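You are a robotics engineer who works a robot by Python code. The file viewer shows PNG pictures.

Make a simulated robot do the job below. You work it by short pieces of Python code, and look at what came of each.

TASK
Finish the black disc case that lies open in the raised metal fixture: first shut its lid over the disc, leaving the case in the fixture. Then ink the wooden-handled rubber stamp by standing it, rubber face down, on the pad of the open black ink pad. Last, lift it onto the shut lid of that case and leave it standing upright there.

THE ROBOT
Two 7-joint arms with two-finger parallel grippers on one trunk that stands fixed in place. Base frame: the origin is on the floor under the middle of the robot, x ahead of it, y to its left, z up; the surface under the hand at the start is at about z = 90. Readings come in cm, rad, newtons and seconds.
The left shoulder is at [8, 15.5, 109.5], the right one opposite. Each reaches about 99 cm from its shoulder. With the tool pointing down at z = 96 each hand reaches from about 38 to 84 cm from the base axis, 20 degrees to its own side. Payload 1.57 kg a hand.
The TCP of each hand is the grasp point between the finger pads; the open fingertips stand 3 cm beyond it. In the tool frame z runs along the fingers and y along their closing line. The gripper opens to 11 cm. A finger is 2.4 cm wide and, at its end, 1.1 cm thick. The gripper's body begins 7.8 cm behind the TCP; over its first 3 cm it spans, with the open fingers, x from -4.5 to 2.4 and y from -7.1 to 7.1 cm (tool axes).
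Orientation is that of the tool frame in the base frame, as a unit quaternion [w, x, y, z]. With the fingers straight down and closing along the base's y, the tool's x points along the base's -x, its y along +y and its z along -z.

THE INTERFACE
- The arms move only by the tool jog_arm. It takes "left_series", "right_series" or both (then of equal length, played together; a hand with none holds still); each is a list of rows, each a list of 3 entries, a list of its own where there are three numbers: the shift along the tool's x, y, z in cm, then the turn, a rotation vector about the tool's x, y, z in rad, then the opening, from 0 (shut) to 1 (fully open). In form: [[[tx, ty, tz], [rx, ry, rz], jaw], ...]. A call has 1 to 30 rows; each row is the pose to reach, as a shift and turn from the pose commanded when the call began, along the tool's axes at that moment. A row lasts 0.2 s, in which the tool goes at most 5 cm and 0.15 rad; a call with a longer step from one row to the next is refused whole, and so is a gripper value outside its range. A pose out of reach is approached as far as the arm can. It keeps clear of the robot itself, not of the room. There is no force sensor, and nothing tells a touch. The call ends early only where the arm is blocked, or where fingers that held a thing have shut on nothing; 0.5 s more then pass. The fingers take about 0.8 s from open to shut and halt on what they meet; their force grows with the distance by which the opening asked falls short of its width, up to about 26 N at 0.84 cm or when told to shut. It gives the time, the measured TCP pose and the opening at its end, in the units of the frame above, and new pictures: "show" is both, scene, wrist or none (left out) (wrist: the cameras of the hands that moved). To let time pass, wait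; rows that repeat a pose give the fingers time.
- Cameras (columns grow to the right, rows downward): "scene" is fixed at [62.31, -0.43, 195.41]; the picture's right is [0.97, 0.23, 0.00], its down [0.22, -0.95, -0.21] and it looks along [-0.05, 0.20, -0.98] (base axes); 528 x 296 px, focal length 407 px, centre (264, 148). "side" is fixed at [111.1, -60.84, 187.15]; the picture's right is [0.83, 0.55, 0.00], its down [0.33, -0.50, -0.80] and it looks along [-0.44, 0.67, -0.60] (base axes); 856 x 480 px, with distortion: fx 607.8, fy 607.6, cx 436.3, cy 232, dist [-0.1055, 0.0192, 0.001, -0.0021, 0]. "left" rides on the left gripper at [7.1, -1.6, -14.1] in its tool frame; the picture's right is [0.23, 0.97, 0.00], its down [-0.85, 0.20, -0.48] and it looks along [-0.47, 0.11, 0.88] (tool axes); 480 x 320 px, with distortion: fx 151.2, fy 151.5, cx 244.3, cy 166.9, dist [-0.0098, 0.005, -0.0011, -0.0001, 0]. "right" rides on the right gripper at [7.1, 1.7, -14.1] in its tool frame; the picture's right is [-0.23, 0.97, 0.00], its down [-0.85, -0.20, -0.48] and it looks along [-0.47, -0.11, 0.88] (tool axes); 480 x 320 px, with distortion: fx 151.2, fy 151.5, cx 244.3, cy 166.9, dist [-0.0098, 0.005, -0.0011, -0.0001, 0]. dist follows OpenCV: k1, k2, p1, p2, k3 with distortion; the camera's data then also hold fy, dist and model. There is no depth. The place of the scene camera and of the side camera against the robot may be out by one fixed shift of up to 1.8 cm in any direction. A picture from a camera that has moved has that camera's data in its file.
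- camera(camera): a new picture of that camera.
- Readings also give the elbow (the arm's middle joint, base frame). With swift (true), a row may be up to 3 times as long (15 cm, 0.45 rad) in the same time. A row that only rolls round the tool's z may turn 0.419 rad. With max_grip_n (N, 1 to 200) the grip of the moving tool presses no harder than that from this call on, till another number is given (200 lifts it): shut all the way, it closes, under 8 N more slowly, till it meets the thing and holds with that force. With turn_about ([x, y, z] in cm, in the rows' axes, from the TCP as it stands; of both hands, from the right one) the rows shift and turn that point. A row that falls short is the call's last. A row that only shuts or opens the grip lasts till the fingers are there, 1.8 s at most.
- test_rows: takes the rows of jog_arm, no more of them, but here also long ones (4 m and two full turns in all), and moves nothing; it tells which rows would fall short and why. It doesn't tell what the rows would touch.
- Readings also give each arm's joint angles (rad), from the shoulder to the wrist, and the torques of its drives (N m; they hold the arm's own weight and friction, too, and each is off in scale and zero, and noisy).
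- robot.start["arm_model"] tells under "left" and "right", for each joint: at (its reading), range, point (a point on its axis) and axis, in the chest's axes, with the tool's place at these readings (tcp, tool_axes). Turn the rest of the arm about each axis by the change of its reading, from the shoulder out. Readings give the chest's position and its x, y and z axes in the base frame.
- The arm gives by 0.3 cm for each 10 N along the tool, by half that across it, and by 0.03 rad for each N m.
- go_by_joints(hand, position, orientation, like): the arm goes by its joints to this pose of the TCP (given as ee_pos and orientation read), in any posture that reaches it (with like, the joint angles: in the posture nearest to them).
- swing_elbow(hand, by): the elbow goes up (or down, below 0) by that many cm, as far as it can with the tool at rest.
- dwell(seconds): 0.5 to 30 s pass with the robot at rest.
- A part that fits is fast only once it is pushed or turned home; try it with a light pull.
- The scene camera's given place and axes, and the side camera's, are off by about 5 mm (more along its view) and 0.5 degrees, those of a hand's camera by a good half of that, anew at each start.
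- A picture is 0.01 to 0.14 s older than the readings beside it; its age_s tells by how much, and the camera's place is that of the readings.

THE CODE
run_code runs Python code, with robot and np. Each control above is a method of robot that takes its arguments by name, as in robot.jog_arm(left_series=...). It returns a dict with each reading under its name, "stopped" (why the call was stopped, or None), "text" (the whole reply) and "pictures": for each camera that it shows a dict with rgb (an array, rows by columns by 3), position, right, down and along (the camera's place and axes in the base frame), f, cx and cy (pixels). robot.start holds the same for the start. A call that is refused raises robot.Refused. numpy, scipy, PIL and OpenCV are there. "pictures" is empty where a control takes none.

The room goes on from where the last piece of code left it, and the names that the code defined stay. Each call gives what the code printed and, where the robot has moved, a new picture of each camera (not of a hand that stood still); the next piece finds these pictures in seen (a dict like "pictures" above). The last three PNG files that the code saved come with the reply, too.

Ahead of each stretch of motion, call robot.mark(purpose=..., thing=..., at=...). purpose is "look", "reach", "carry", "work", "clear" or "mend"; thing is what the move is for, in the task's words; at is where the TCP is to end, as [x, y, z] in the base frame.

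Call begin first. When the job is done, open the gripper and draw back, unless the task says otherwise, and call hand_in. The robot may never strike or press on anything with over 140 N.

Request:
begin()

```text
The code runs in /workdir/runs/start0.
t: 0.0
left_ee_pos: [44.18, 26.46, 138.34]
left_orientation: [-0.001, 0.0, 1.0, 0.0]
left_opening: 11.0
left_joint angles: [-0.051, 0.007, -0.113, 1.23, -0.168, 1.888, -0.117]
left_joint torques: [-1.2, -8.47, 1.12, -7.85, -0.05, 0.07, 0.14]
left_elbow: [12.25, 22.19, 147.92]
right_ee_pos: [50.28, -10.06, 129.29]
right_orientation: [-0.002, 0.001, 1.0, -0.001]
right_opening: 11.02
right_joint angles: [-0.283, 0.133, 0.003, 1.419, -0.155, 1.632, 0.281]
right_joint torques: [-1.59, -12.46, 0.28, -8.96, -0.23, 0.0, 0.04]
right_elbow: [16.58, -19.04, 147.88]
chest position: [8.33, 0.05, 109.35]
chest axes: [[1.0, 0.0004, -0.0025], [-0.0004, 1.0, -0.0003], [0.0025, 0.0003, 1.0]]
at 0 s; pictures: scene, right, left, side
```

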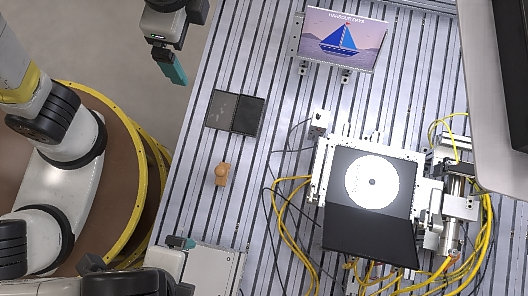

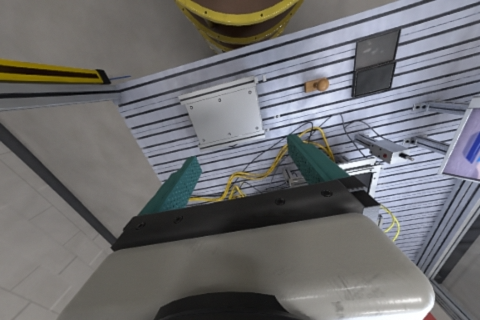

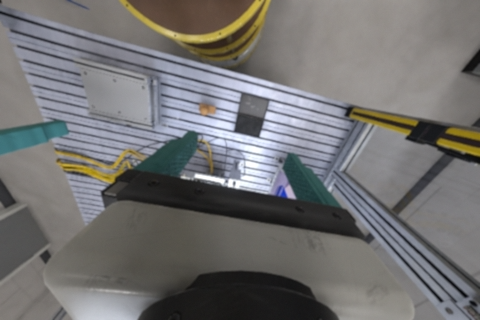

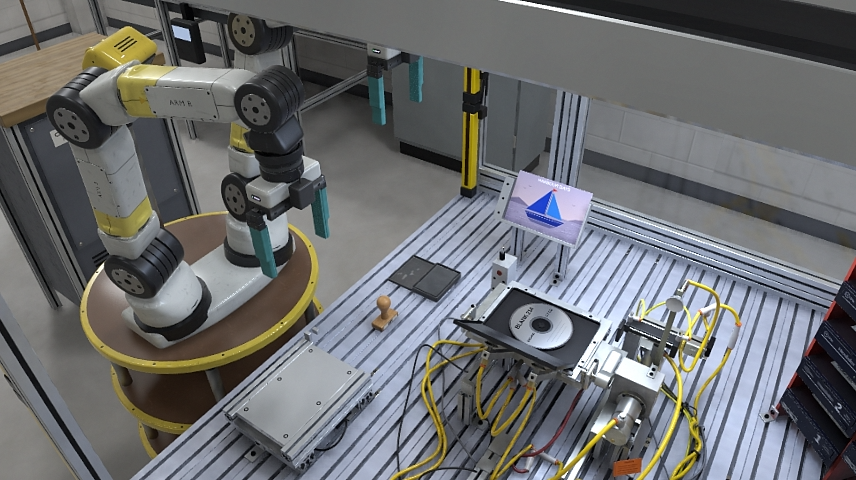

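```python
from PIL import Image
import cv2, json
S=robot.start
print(S.keys())
for k,v in S['pictures'].items():
    print(k,{a:(b if a!='rgb' else b.shape) for a,b in v.items()})
print(S['arm_model'])
def crop(rgb,box,scale,name):
    im=Image.fromarray(rgb).crop(box)
    im=im.resize((im.width*scale,im.height*scale),Image.BICUBIC)
    im.save(name)
P=S['pictures']
crop(P['scene']['rgb'],(290,100,500,296),5,'a.png')
crop(P['side']['rgb'],(430,240,700,440),5,'b.png')
crop(P['side']['rgb'],(350,235,490,355),8,'c.png')
```

```text
dict_keys(['stopped', 'text', 't', 'left_ee_pos', 'left_orientation', 'left_opening', 'left_joint angles', 'left_joint torques', 'left_elbow', 'right_ee_pos', 'right_orientation', 'right_opening', 'right_joint angles', 'right_joint torques', 'right_elbow', 'chest position', 'chest axes', 'pictures', 'arm_model'])
scene {'position': array([ 62.31,  -0.43, 195.41]), 'right': array([0.9742, 0.2257, 0.    ]), 'down': array([ 0.2207, -0.9528, -0.2085]), 'along': array([-0.0471,  0.2032, -0.978 ]), 'f': 406.6, 'cx': 264.0, 'cy': 148.0, 'age_s': 0.103, 'rgb': (296, 528, 3)}
right {'position': array([ 43.23,  -8.5 , 143.45]), 'right': array([ 0.2261,  0.9741, -0.0013]), 'down': array([ 0.8559, -0.198 ,  0.4777]), 'along': array([ 0.4651, -0.1091, -0.8786]), 'f': 151.2, 'cx': 244.3, 'cy': 166.9, 'fy': 151.5, 'dist': array([-0.0098,  0.005 , -0.0011, -0.0001,  0.    ]), 'model': 'radial', 'age_s': 0.106, 'rgb': (320, 480, 3)}
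left {'position': array([ 37.12,  24.72, 152.23]), 'right': array([-2.276e-01,  9.738e-01, -3.000e-04]), 'down': array([0.8557, 0.2002, 0.4772]), 'along': array([ 0.4648,  0.1084, -0.8788]), 'f': 151.2, 'cx': 244.3, 'cy': 166.9, 'fy': 151.5, 'dist': array([-0.0098,  0.005 , -0.0011, -0.0001,  0.    ]), 'model': 'radial', 'age_s': 0.082, 'rgb': (320, 480, 3)}
side {'position': array([111.1 , -60.84, 187.15]), 'right': array([0.8322, 0.5544, 0.    ]), 'down': array([ 0.3314, -0.4975, -0.8017]), 'along': array([-0.4445,  0.6672, -0.5978]), 'f': 607.8, 'cx': 436.3, 'cy': 232.0, 'fy': 607.6, 'dist': array([-0.1055,  0.0192,  0.001 , -0.0021,  0.    ]), 'model': 'radial', 'age_s': 0.081, 'rgb': (480, 856, 3)}
{'left': {'at': [-0.05079, 0.00663, -0.11414, 1.23063, -0.1672, 1.88845, -0.11676], 'range': [[-2.25147, 2.25147], [-1.46608, 2.05949], [-2.56563, 2.56563], [0.03491, 2.56563], [-2.86234, 2.86234], [-2.00713, 2.00713], [-3.00197, 3.00197]], 'point': [[-0.23, 13.08, -14.77], [-0.27, 15.47, 0.04], [-0.22, 17.33, 11.65], [3.74, 21.93, 38.7], [12.96, 23.66, 45.83], [35.24, 26.29, 53.3], [35.27, 26.29, 46.3]], 'axis': [[-0.0024, 0.159, 0.9873], [0.0511, 0.986, -0.1587], [-0.0041, -0.1587, -0.9873], [-0.0631, 0.9854, -0.1581], [-0.9422, -0.111, -0.3161], [-0.1169, 0.9931, -0.0002], [-0.004, -0.0003, 1.0]], 'slides': [False, False, False, False, False, False, False], 'tcp': [35.34, 26.29, 29.0], 'tool_axes': [[-1.0, -0.0005, -0.004], [-0.0005, 1.0, 0.0003], [0.004, 0.0003, -1.0]]}, 'right': {'at': [-0.28362, 0.13299, 0.00349, 1.41983, -0.15464, 1.63223, 0.28047], 'range': [[-2.25147, 2.25147], [-1.46608, 2.05949], [-2.56563, 2.56563], [0.03491, 2.56563], [-2.86234, 2.86234], [-2.00713, 2.00713], [-3.00197, 3.00197]], 'point': [[-0.23, -13.14, -14.78], [-0.27, -15.53, 0.03], [1.2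, -16.96, 11.61], [8.29, -19.15, 38.32], [18.89, -16.71, 42.85], [41.56, -10.17, 44.4], [41.59, -10.17, 37.4]], 'axis': [[0.0024, 0.1596, -0.9872], [-0.2801, 0.9478, 0.1525], [0.1248, -0.1216, 0.9847], [-0.2835, 0.9467, 0.1528], [0.9588, 0.2765, 0.0654], [-0.2771, 0.9608, -0.0009], [0.004, 0.0002, -1.0]], 'slides': [False, False, False, False, False, False, False], 'tcp': [41.66, -10.17, 20.1], 'tool_axes': [[-1.0, -0.0003, -0.004], [-0.0003, 1.0, 0.0002], [0.004, 0.0002, -1.0]]}}
at 0 s; pictures: a.png, b.png, c.png
```

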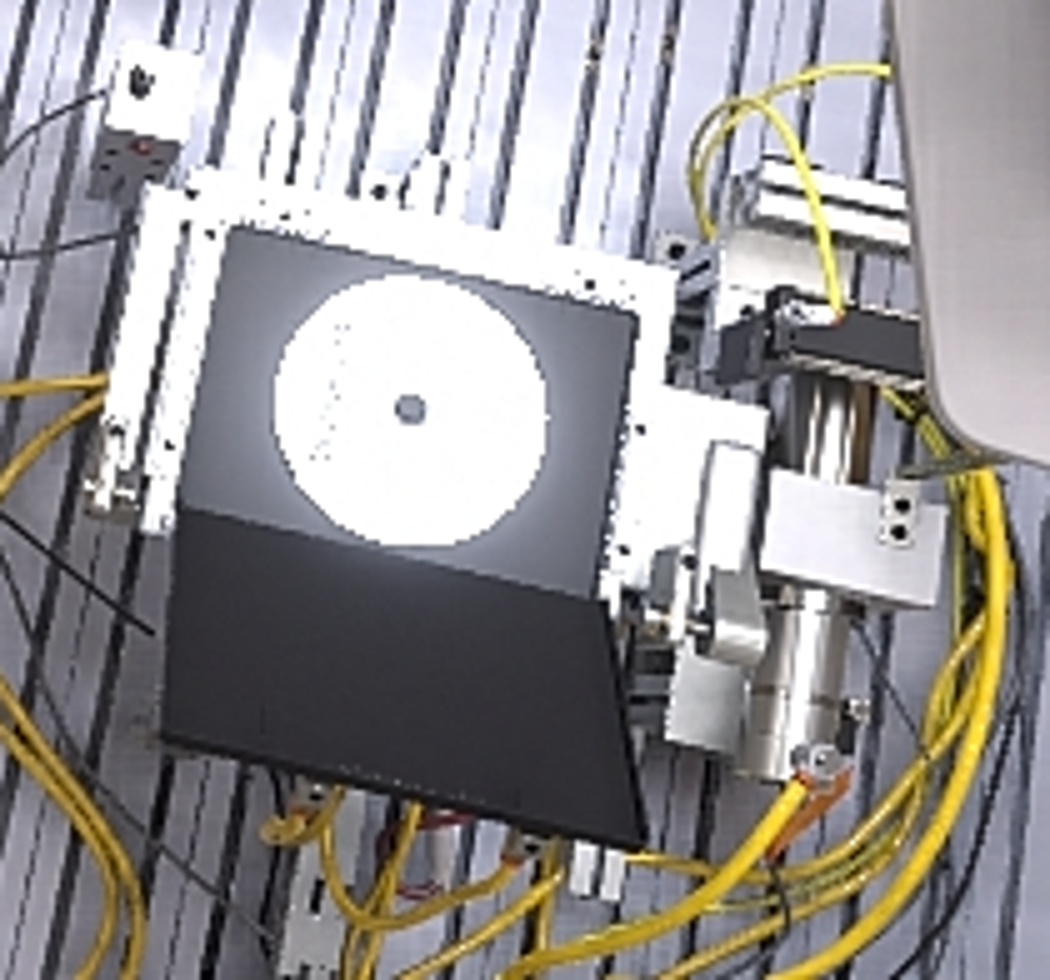

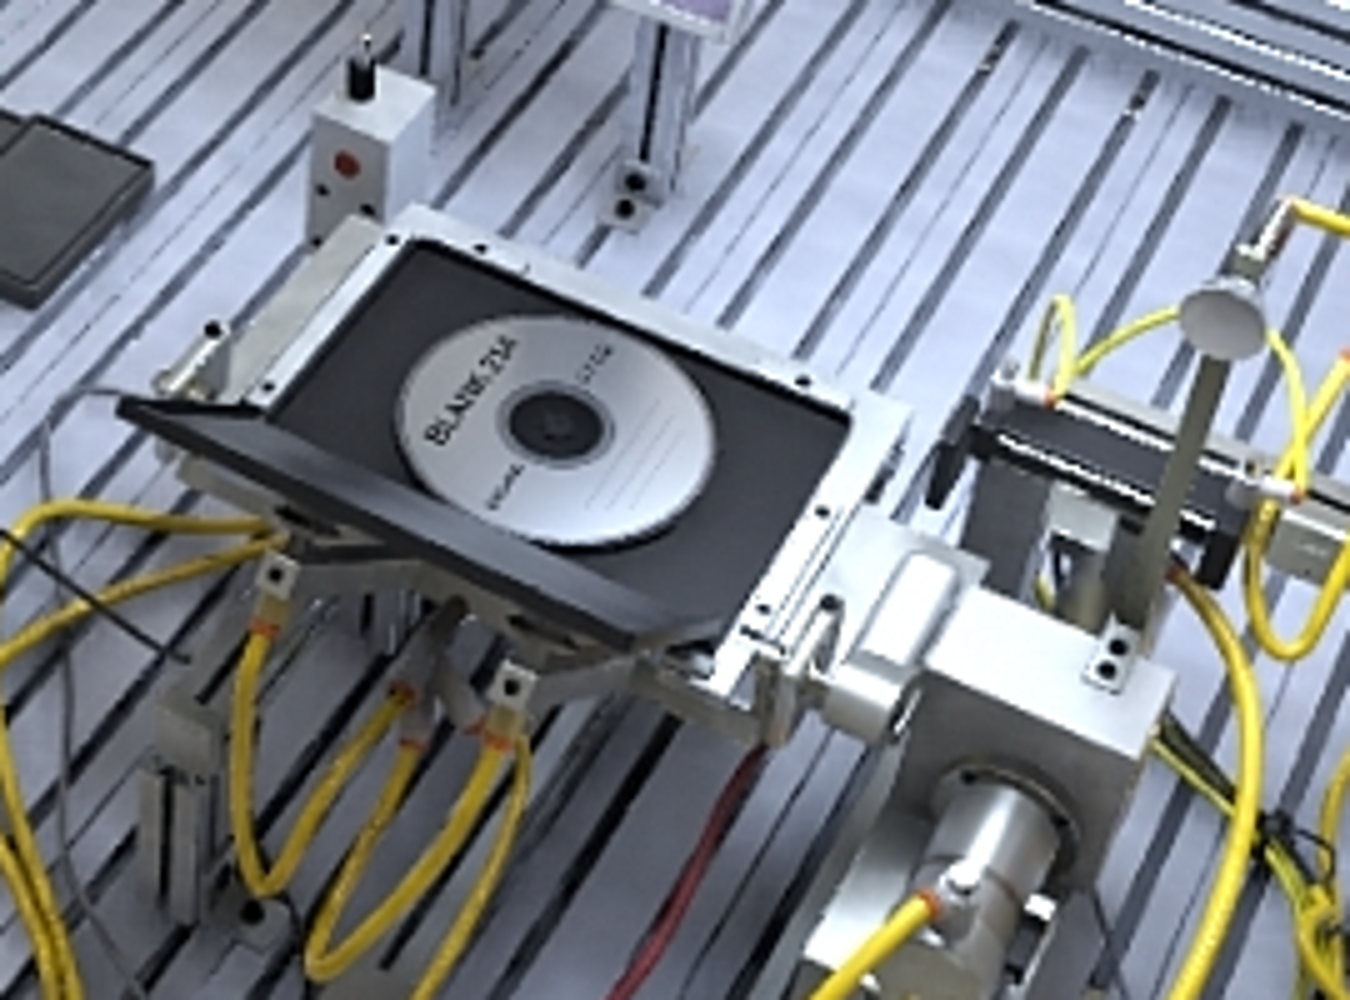

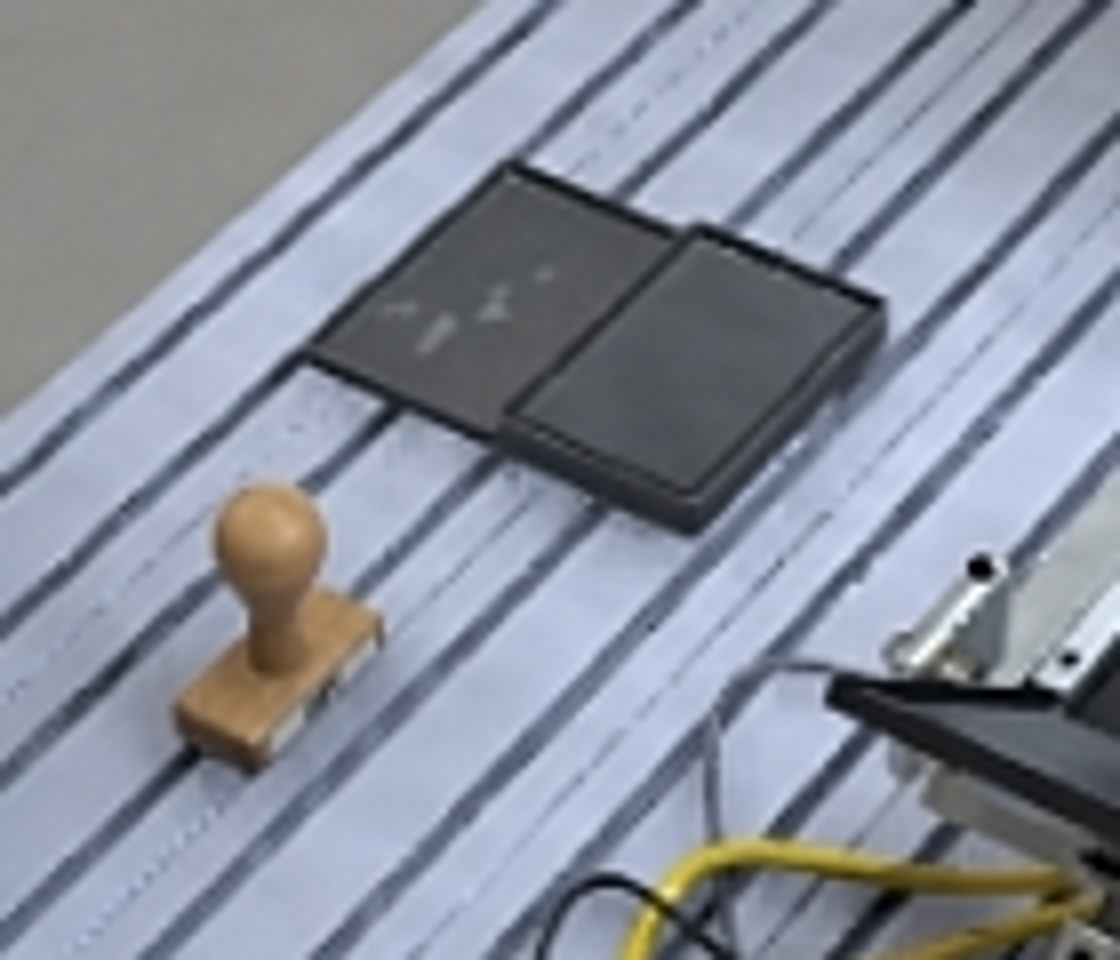

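```python
def Kmat(c): return np.array([[c['f'],0,c['cx']],[0,c.get('fy',c['f']),c['cy']],[0,0,1.]])
def Rm(c): return np.array([c['right'],c['down'],c['along']])
def ray(c,uv):
    d=c.get('dist',None)
    p=cv2.undistortPoints(np.array([[uv]],float),Kmat(c),np.array(d,float) if d is not None else None)[0,0]
    v=Rm(c).T@np.array([p[0],p[1],1.]); return np.array(c['position'],float),v/np.linalg.norm(v)
def proj(c,X):
    X=np.atleast_2d(np.array(X,float)); Y=(X-np.array(c['position']))@Rm(c).T
    d=c.get('dist',None)
    return cv2.projectPoints(Y,np.zeros(3),np.zeros(3),Kmat(c),np.array(d,float) if d is not None else None)[0][:,0]
def tri(obs):
    A=np.zeros((3,3));b=np.zeros(3)
    for c,uv in obs:
        o,v=ray(c,uv);M=np.eye(3)-np.outer(v,v);A+=M;b+=M@o
    X=np.linalg.solve(A,b)
    return X,[np.round(proj(c,X)[0]-np.array(uv),1) for c,uv in obs]
def onz(c,uv,z):
    o,v=ray(c,uv);return o+v*(z-o[2])/v[2]
np.set_printoptions(precision=2,suppress=True)
sc,sd=P['scene'],P['side']
A=lambda x,y:(290+x/5-.5,100+y/5-.5)
B=lambda x,y:(430+x/5-.5,240+y/5-.5)
for n,a,b in [('far-left base',(229,226),(412,240)),('far-right base',(638,314),(853,418)),('lid tip L',(160,741),(117,408)),('lid tip R',(648,846),(630,650)),('hinge L',(183,508),(265,412)),('hinge R',(605,603),(722,640)),('disc c',(410,409),(556,425)),('screw',(641,429),(822,512)),('screw2',(624,550),(763,609)),('screw3',(589,285),(803,381)),('screw4',(210,233),(392,240)),('screw5',(169,446),(268,386))]:
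    print(n,*tri([(sc,A(*a)),(sd,B(*b))]))
crop(sc['rgb'],(190,75,290,200),8,'a.png')
crop(P['right']['rgb'],(280,10,440,190),6,'b.png')
crop(P['left']['rgb'],(170,70,310,200),7,'c.png')
```

```text
far-left base [ 73.54  22.56 106.04] [array([ 0.4, -0.2]), array([-0.5,  0.1])]
far-right base [ 92.13  22.76 106.08] [array([ 0.7, -0.3]), array([-0.8,  0.3])]
lid tip L [ 73.7   -0.18 115.72] [array([ 1.1, -0.5]), array([-1.4,  0.2])]
lid tip R [ 92.35   0.09 115.4 ] [array([ 0.2, -0.1]), array([-0.3,  0.1])]
hinge L [ 73.97   9.67 107.4 ] [array([ 1.2, -0.6]), array([-1.6,  0.3])]
hinge R [ 92.47   9.76 106.46] [array([ 0.5, -0.2]), array([-0.6,  0.2])]
disc c [ 82.92  16.24 106.17] [array([ 0.6, -0.3]), array([-0.8,  0.2])]
screw [ 93.    17.66 106.08] [array([ 0.5, -0.3]), array([-0.7,  0.2])]
screw2 [ 93.04  12.23 106.06] [array([ 0.3, -0.2]), array([-0.5,  0.1])]
screw3 [ 89.79  23.56 106.1 ] [array([ 0.6, -0.3]), array([-0.8,  0.2])]
screw4 [ 72.82  22.1  106.02] [array([ 0.6, -0.3]), array([-0.8,  0.2])]
screw5 [ 72.88  12.23 106.07] [array([ 0.5, -0.3]), array([-0.6,  0.1])]
at 0 s; pictures: a.png, b.png, c.png
```

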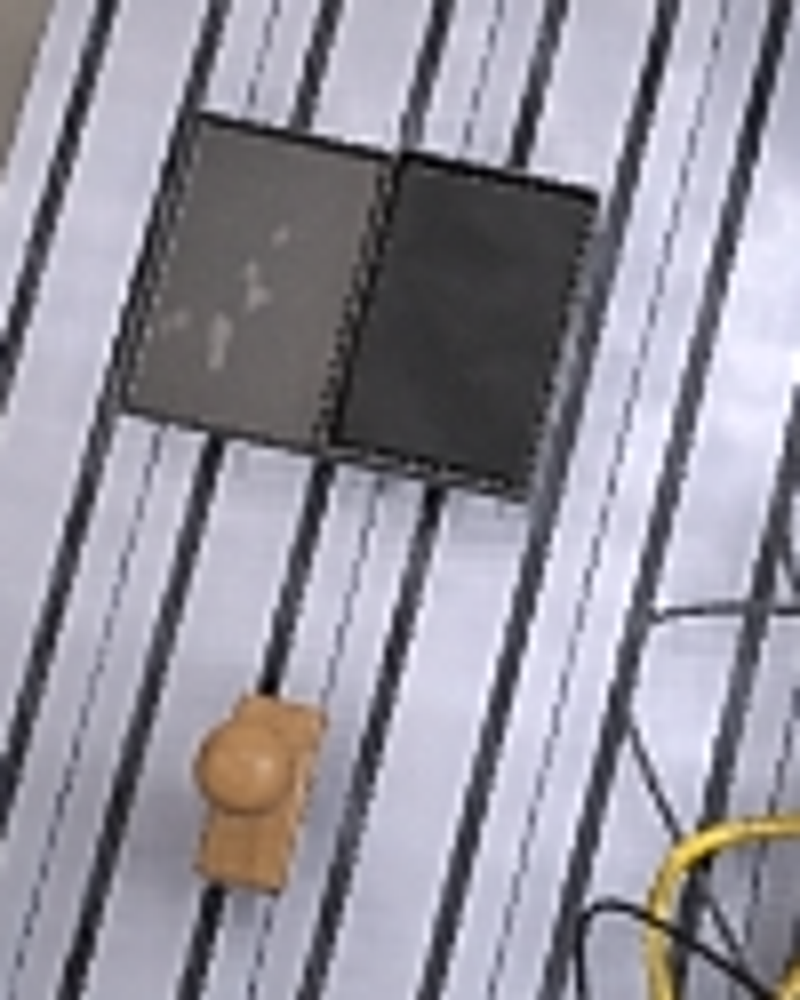

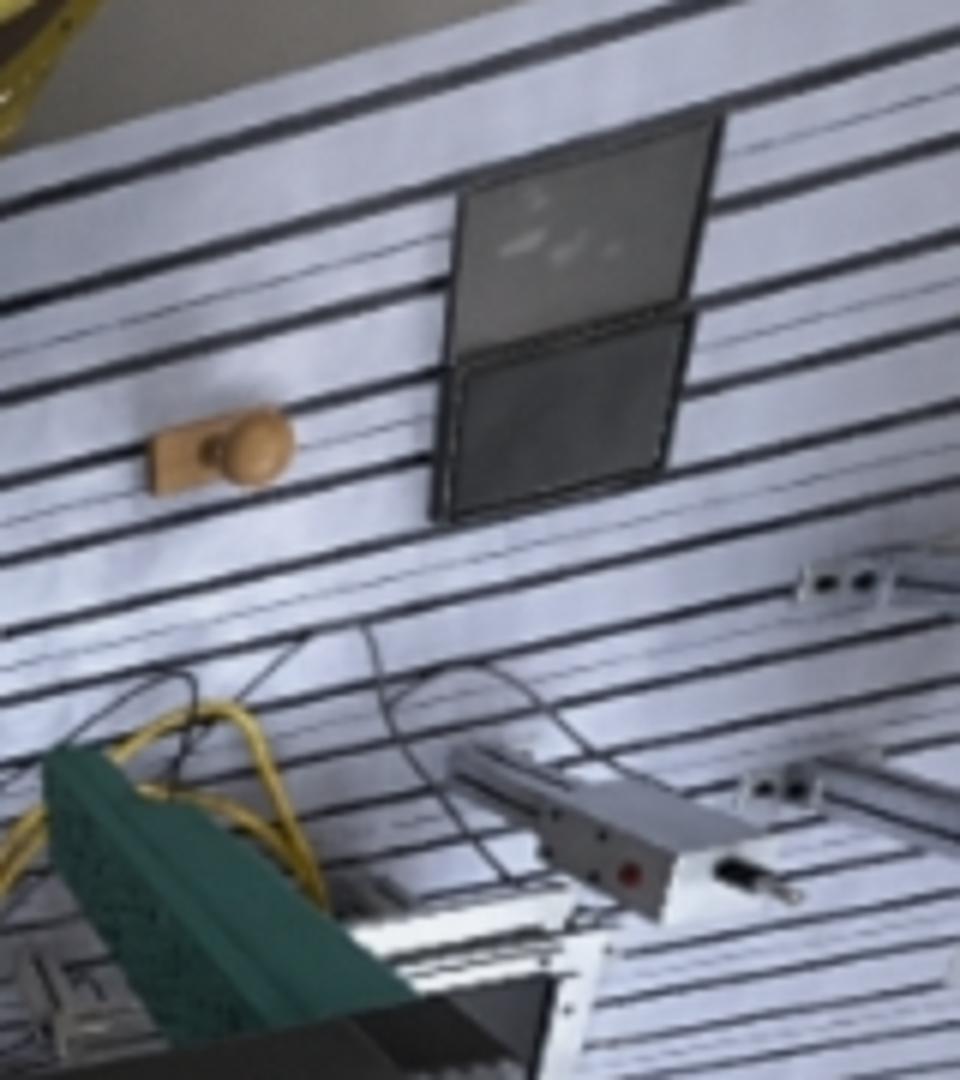

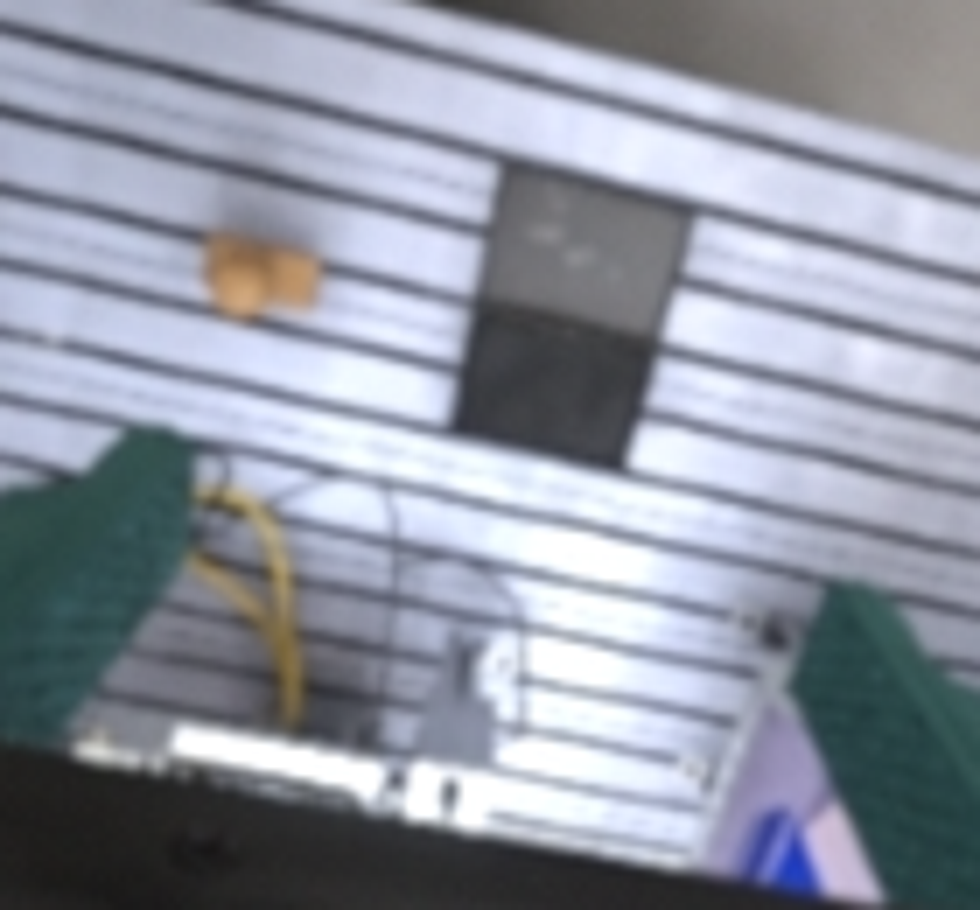

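```python
rc,lc=P['right'],P['left']
def mk(x0,y0,s): return lambda x,y:(x0+x/s-.5,y0+y/s-.5)
a_,b_,r_,l_=mk(190,75,8),mk(350,235,8),mk(280,10,6),mk(170,70,7)
pts={'lid-+':[(194,112),(511,157),(727,112),(695,208)],
'lid--':[(119,408),(305,350),(459,193),(503,163)],
'pad++':[(600,189),(886,300),(667,475),(626,469)],
'pad+-':[(529,497),(695,508),(443,524),(452,430)],
'knob':[(244,767),(271,537),(256,449),(240,285)],
'mark':[(219,343),(437,335),(523,243),(543,233)]}
for n,(a,b,r,l) in pts.items():
    X1,e1=tri([(sc,a_(*a)),(sd,b_(*b))]);X2,e2=tri([(rc,r_(*r)),(lc,l_(*l))])
    print(n,X1,X2,X2-X1,e1,e2)
from scipy.spatial.transform import Rotation as Rot
def q2R(q): return Rot.from_quat([q[1],q[2],q[3],q[0]]).as_matrix()
def R2q(R):
    q=Rot.from_matrix(R).as_quat(); return [q[3],q[0],q[1],q[2]]
from PIL import ImageDraw
def overlay(c,box,s,name,points=(),lines=(),gamma=1):
    rgb=c['rgb']
    if gamma!=1: rgb=(255*(rgb/255.)**gamma).astype(np.uint8)
    im=Image.fromarray(rgb).crop(box); im=im.resize((im.width*s,im.height*s),Image.BICUBIC)
    d=ImageDraw.Draw(im)
    T=lambda X:[((u+.5-box[0])*s,(v+.5-box[1])*s) for u,v in proj(c,X)]
    for X in points:
        u,v=T(X)[0]; d.ellipse([u-2,v-2,u+2,v+2],fill='red')
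    for L in lines: d.line(T(L),fill='red',width=1)
    im.save(name)
def tips(h,S):
    p=np.array(S[h+'_ee_pos']);R=q2R(S[h+'_orientation']);o=S[h+'_opening']/2
    out=[]
    for s in(-1,1):
        out.append([p+R@np.array(v) for v in [(-1.2,s*o,3),(1.2,s*o,3),(1.2,s*(o+1.1),3),(-1.2,s*(o+1.1),3),(-1.2,s*o,3)]])
    return out
overlay(sd,(230,160,350,290),8,'a.png',lines=tips('right',S))
overlay(sd,(350,40,440,140),8,'b.png',lines=tips('left',S))
overlay(sc,(130,0,230,296),4,'c.png',lines=tips('left',S)+tips('right',S))
```

```text
lid-+ [40.78 33.97 92.35] [39.8  34.71 90.67] [-0.97  0.74 -1.68] [array([ 0.9, -0.4]), array([-1. ,  0.1])] [array([-0. , -0.5]), array([-0. ,  0.4])]
lid-- [40.81 23.51 92.02] [40.   24.25 89.67] [-0.81  0.74 -2.35] [array([ 0.6, -0.3]), array([-0.7,  0. ])] [array([-0. , -0.1]), array([-0. ,  0.1])]
pad++ [54.55 34.12 92.92] [54.25 34.9  91.34] [-0.3   0.77 -1.57] [array([ 0.4, -0.2]), array([-0.5,  0.1])] [array([-0.1, -0.6]), array([-0.1,  0.5])]
pad+- [54.73 23.46 92.83] [54.32 24.41 90.75] [-0.41  0.95 -2.08] [array([ 0.7, -0.4]), array([-0.9,  0.1])] [array([-0. , -0.1]), array([-0. ,  0.1])]
knob [48.54 12.22 97.3 ] [48.07 12.54 95.7 ] [-0.47  0.32 -1.6 ] [array([ 0.7, -0.4]), array([-0.9,  0. ])] [array([0. , 0.2]), array([ 0. , -0.1])]
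mark [43.42 26.51 91.7 ] [42.73 27.1  90.2 ] [-0.69  0.59 -1.5 ] [array([ 0.7, -0.3]), array([-0.8,  0.1])] [array([-0. ,  0.2]), array([ 0. , -0.1])]
at 0 s; pictures: a.png, b.png, c.png
```

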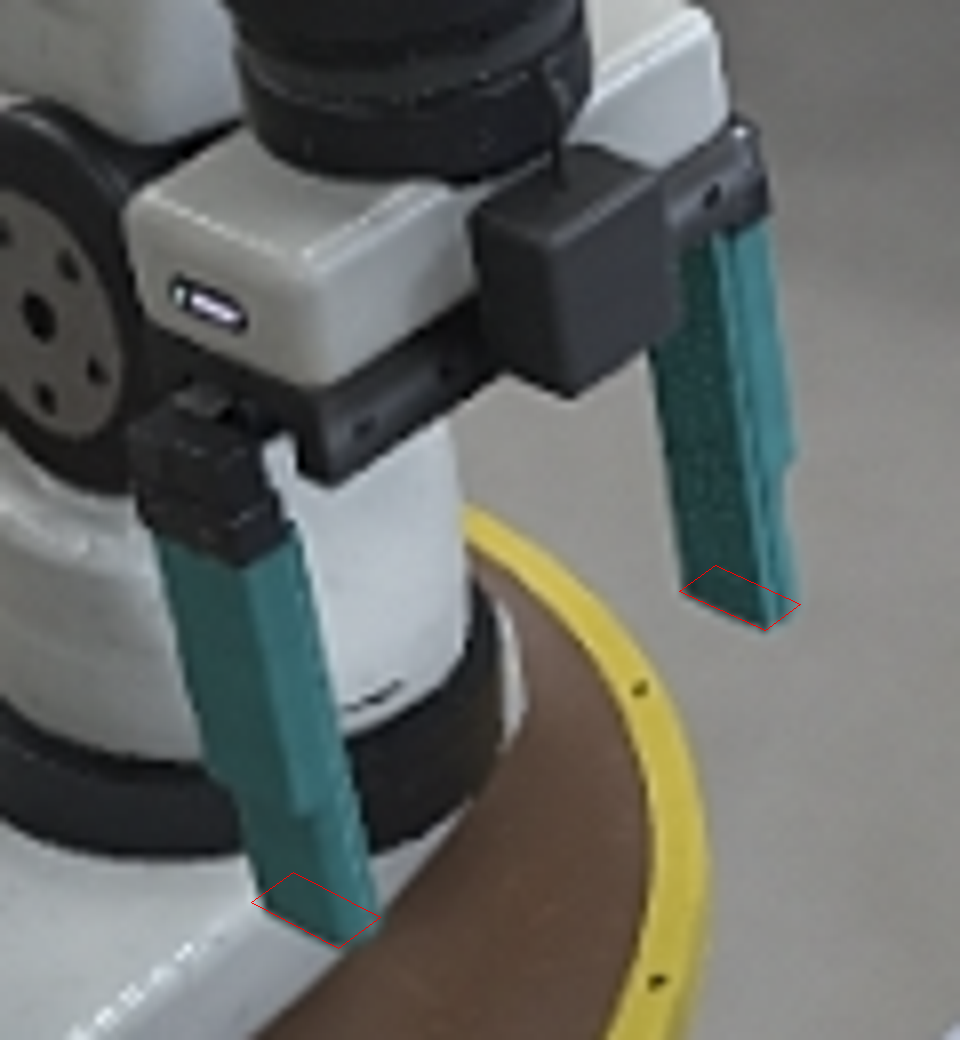

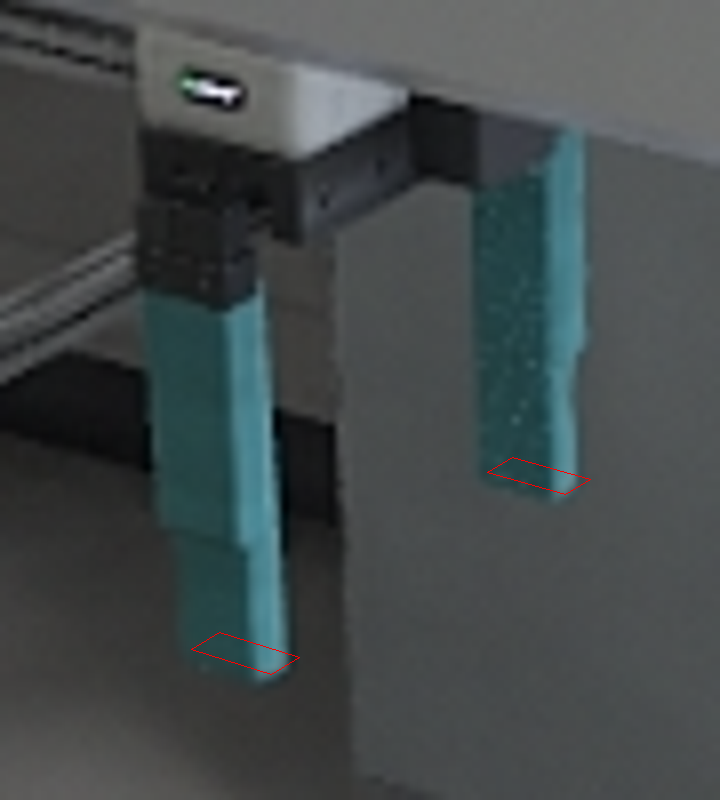

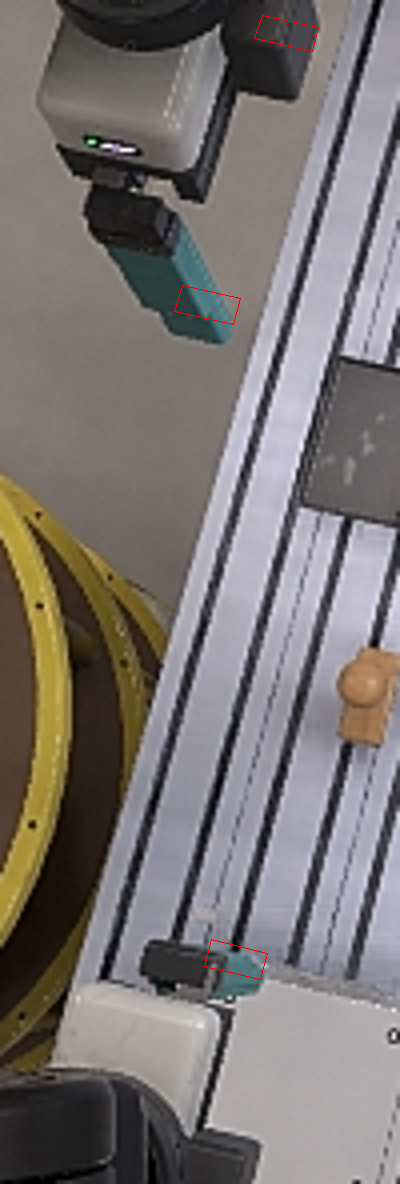

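```python
def avg(cam,n=6):
    ps=[robot.camera(camera=cam)['pictures'][cam] for _ in range(n)]
    c=dict(ps[-1]); c['rgb']=np.mean([p['rgb'].astype(float) for p in ps],0).round().astype(np.uint8); return c
sc0,sd0,rc0,lc0=[avg(k) for k in('scene','side','right','left')]
def mosaic(items,name,cols=2,gamma=1):
    ims=[]
    for c,box,s in items:
        rgb=c['rgb']
        if gamma!=1: rgb=(255*(rgb/255.)**gamma).astype(np.uint8)
        im=Image.fromarray(rgb).crop(box); ims.append(im.resize((im.width*s,im.height*s),Image.BICUBIC))
    w=max(i.width for i in ims);h=max(i.height for i in ims)
    M=Image.new('RGB',(w*cols,h*((len(ims)+cols-1)//cols)))
    for k,i in enumerate(ims): M.paste(i,((k%cols)*w,(k//cols)*h))
    M.save(name)
mosaic([(sc0,(160,60,200,100),12),(sc0,(160,222,200,262),12)],'a.png')
overlay(sd0,(440,295,600,400),9,'b.png',gamma=.6)
overlay(sd0,(0,0,856,480),2,'c.png',gamma=.8)
```

```text
at 0 s; pictures: a.png, b.png, c.png
```

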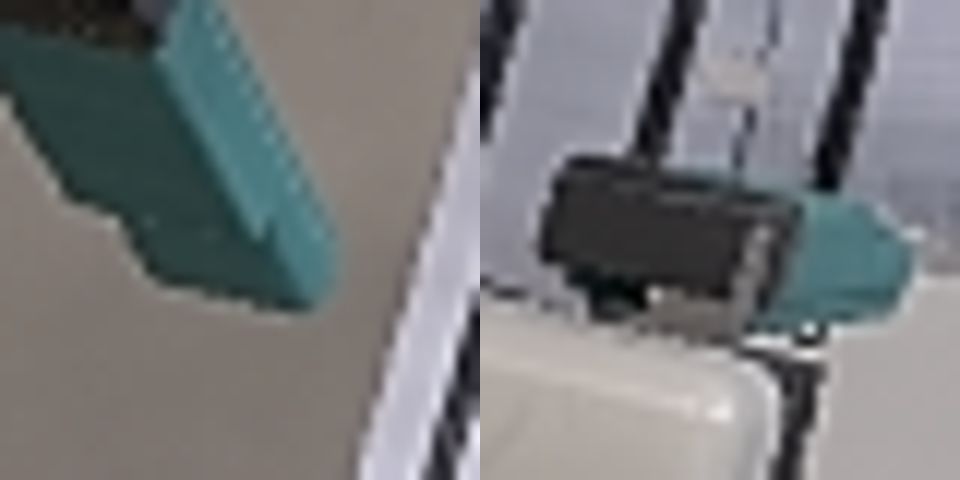

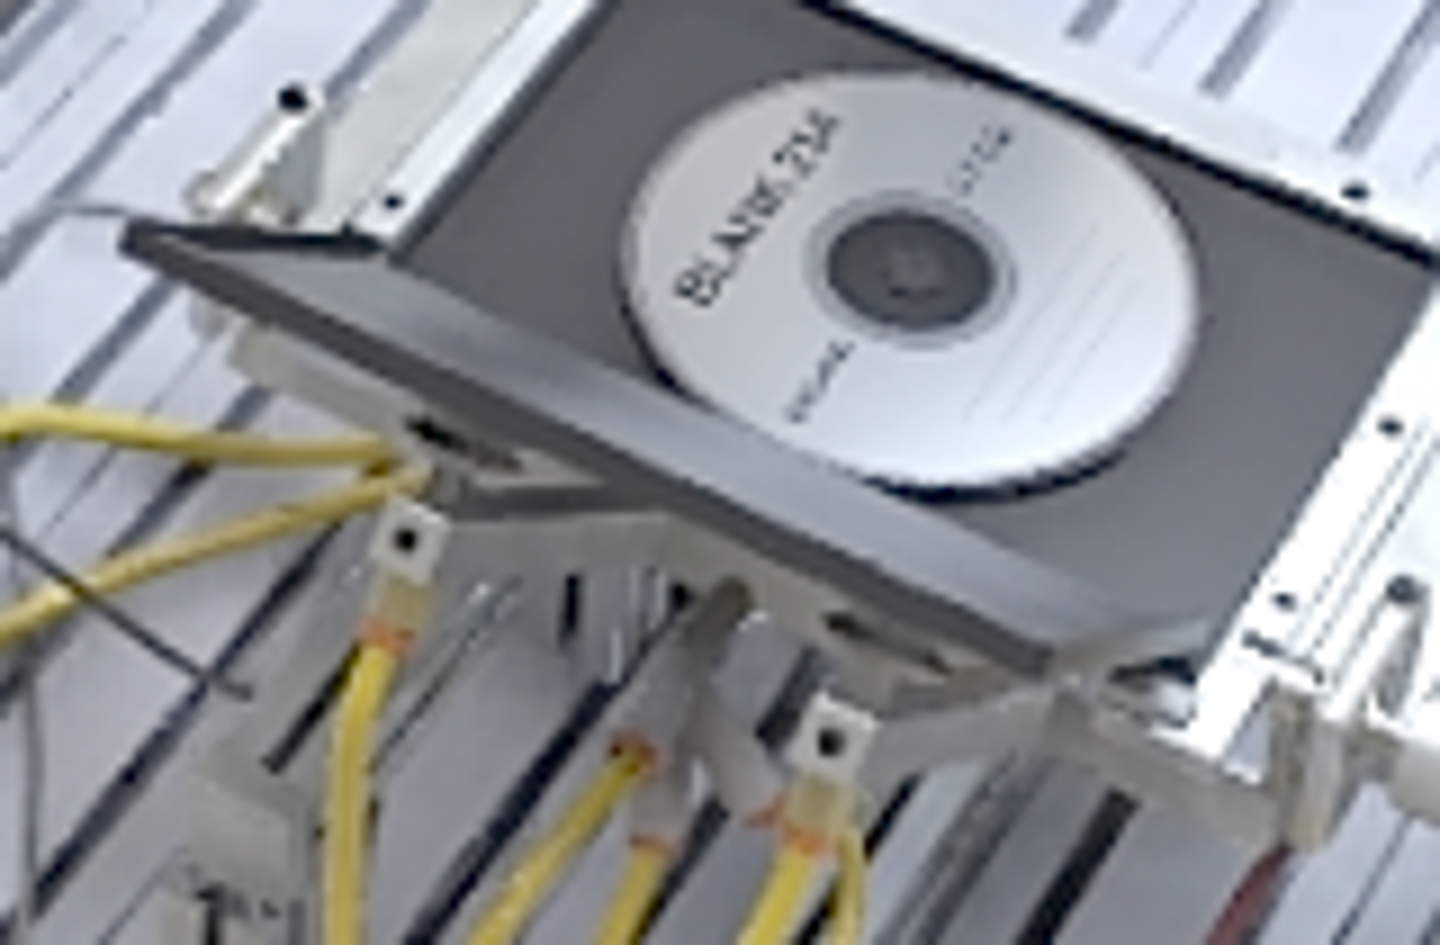

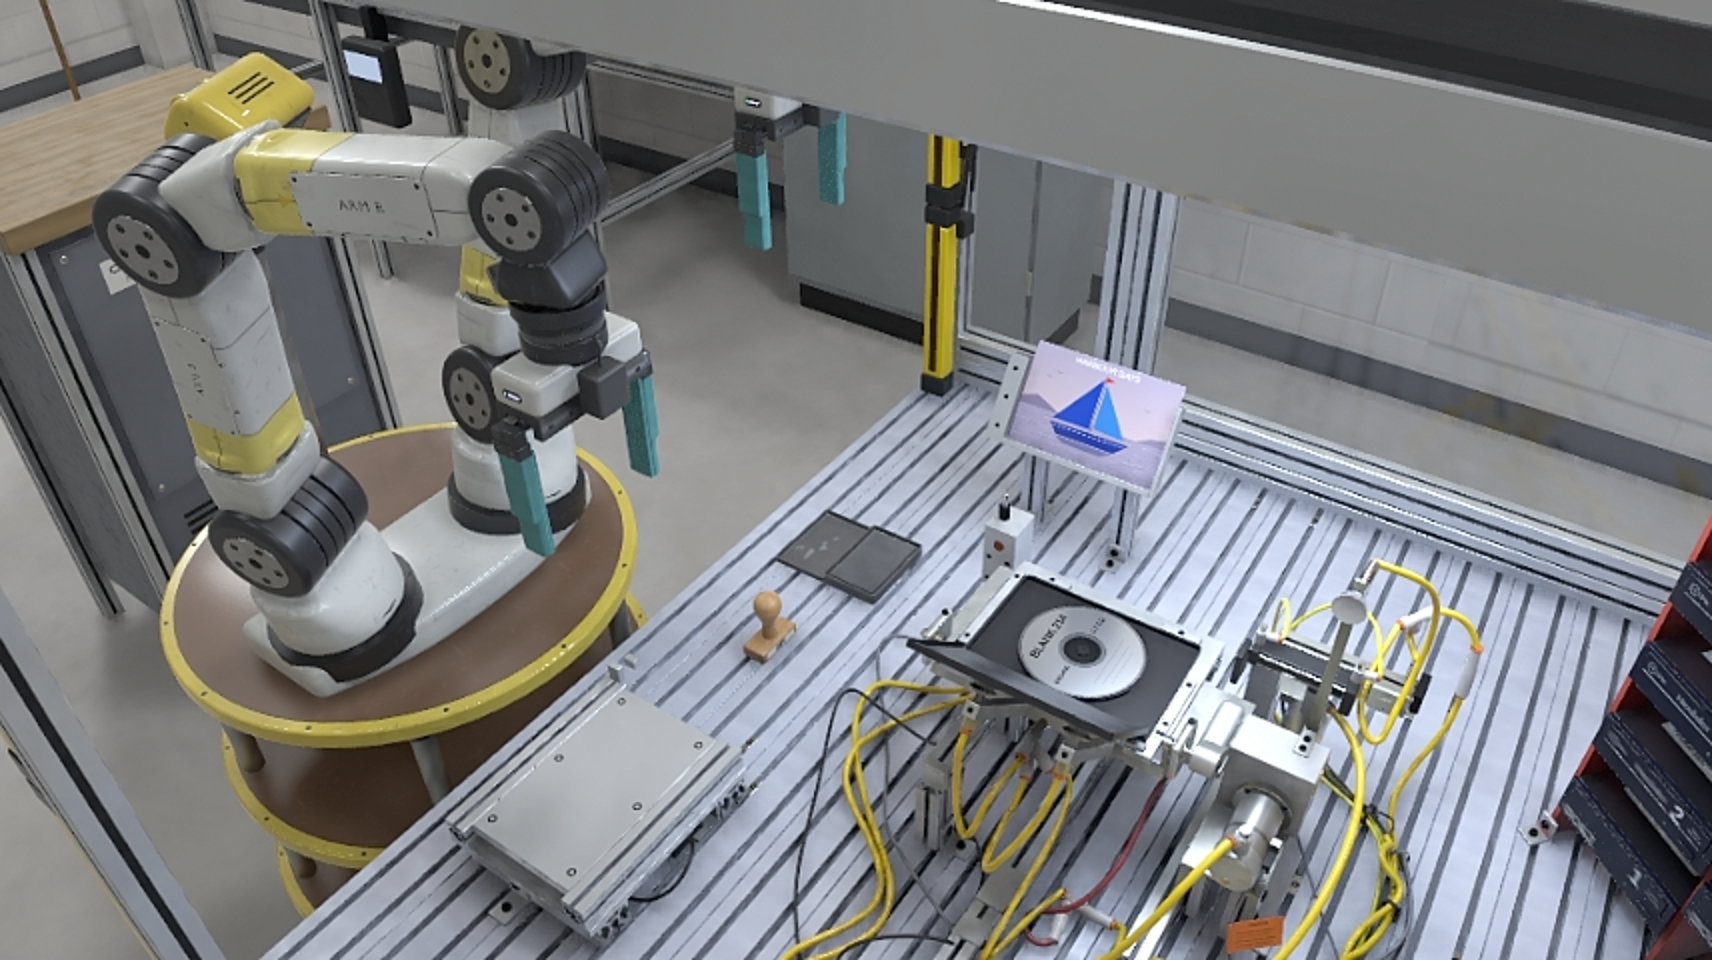

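```python
mosaic([(sc0,(170,226,260,296),8),(rc0,(180,78,270,148),8),(lc0,(75,58,165,128),8),(sc0,(285,30,375,100),8)],'a.png')
overlay(sd0,(220,320,390,450),7,'b.png')
mosaic([(sd0,(480,235,580,305),8),(rc0,(350,95,450,185),8)],'c.png')
```

```text
at 0 s; pictures: a.png, b.png, c.png
```

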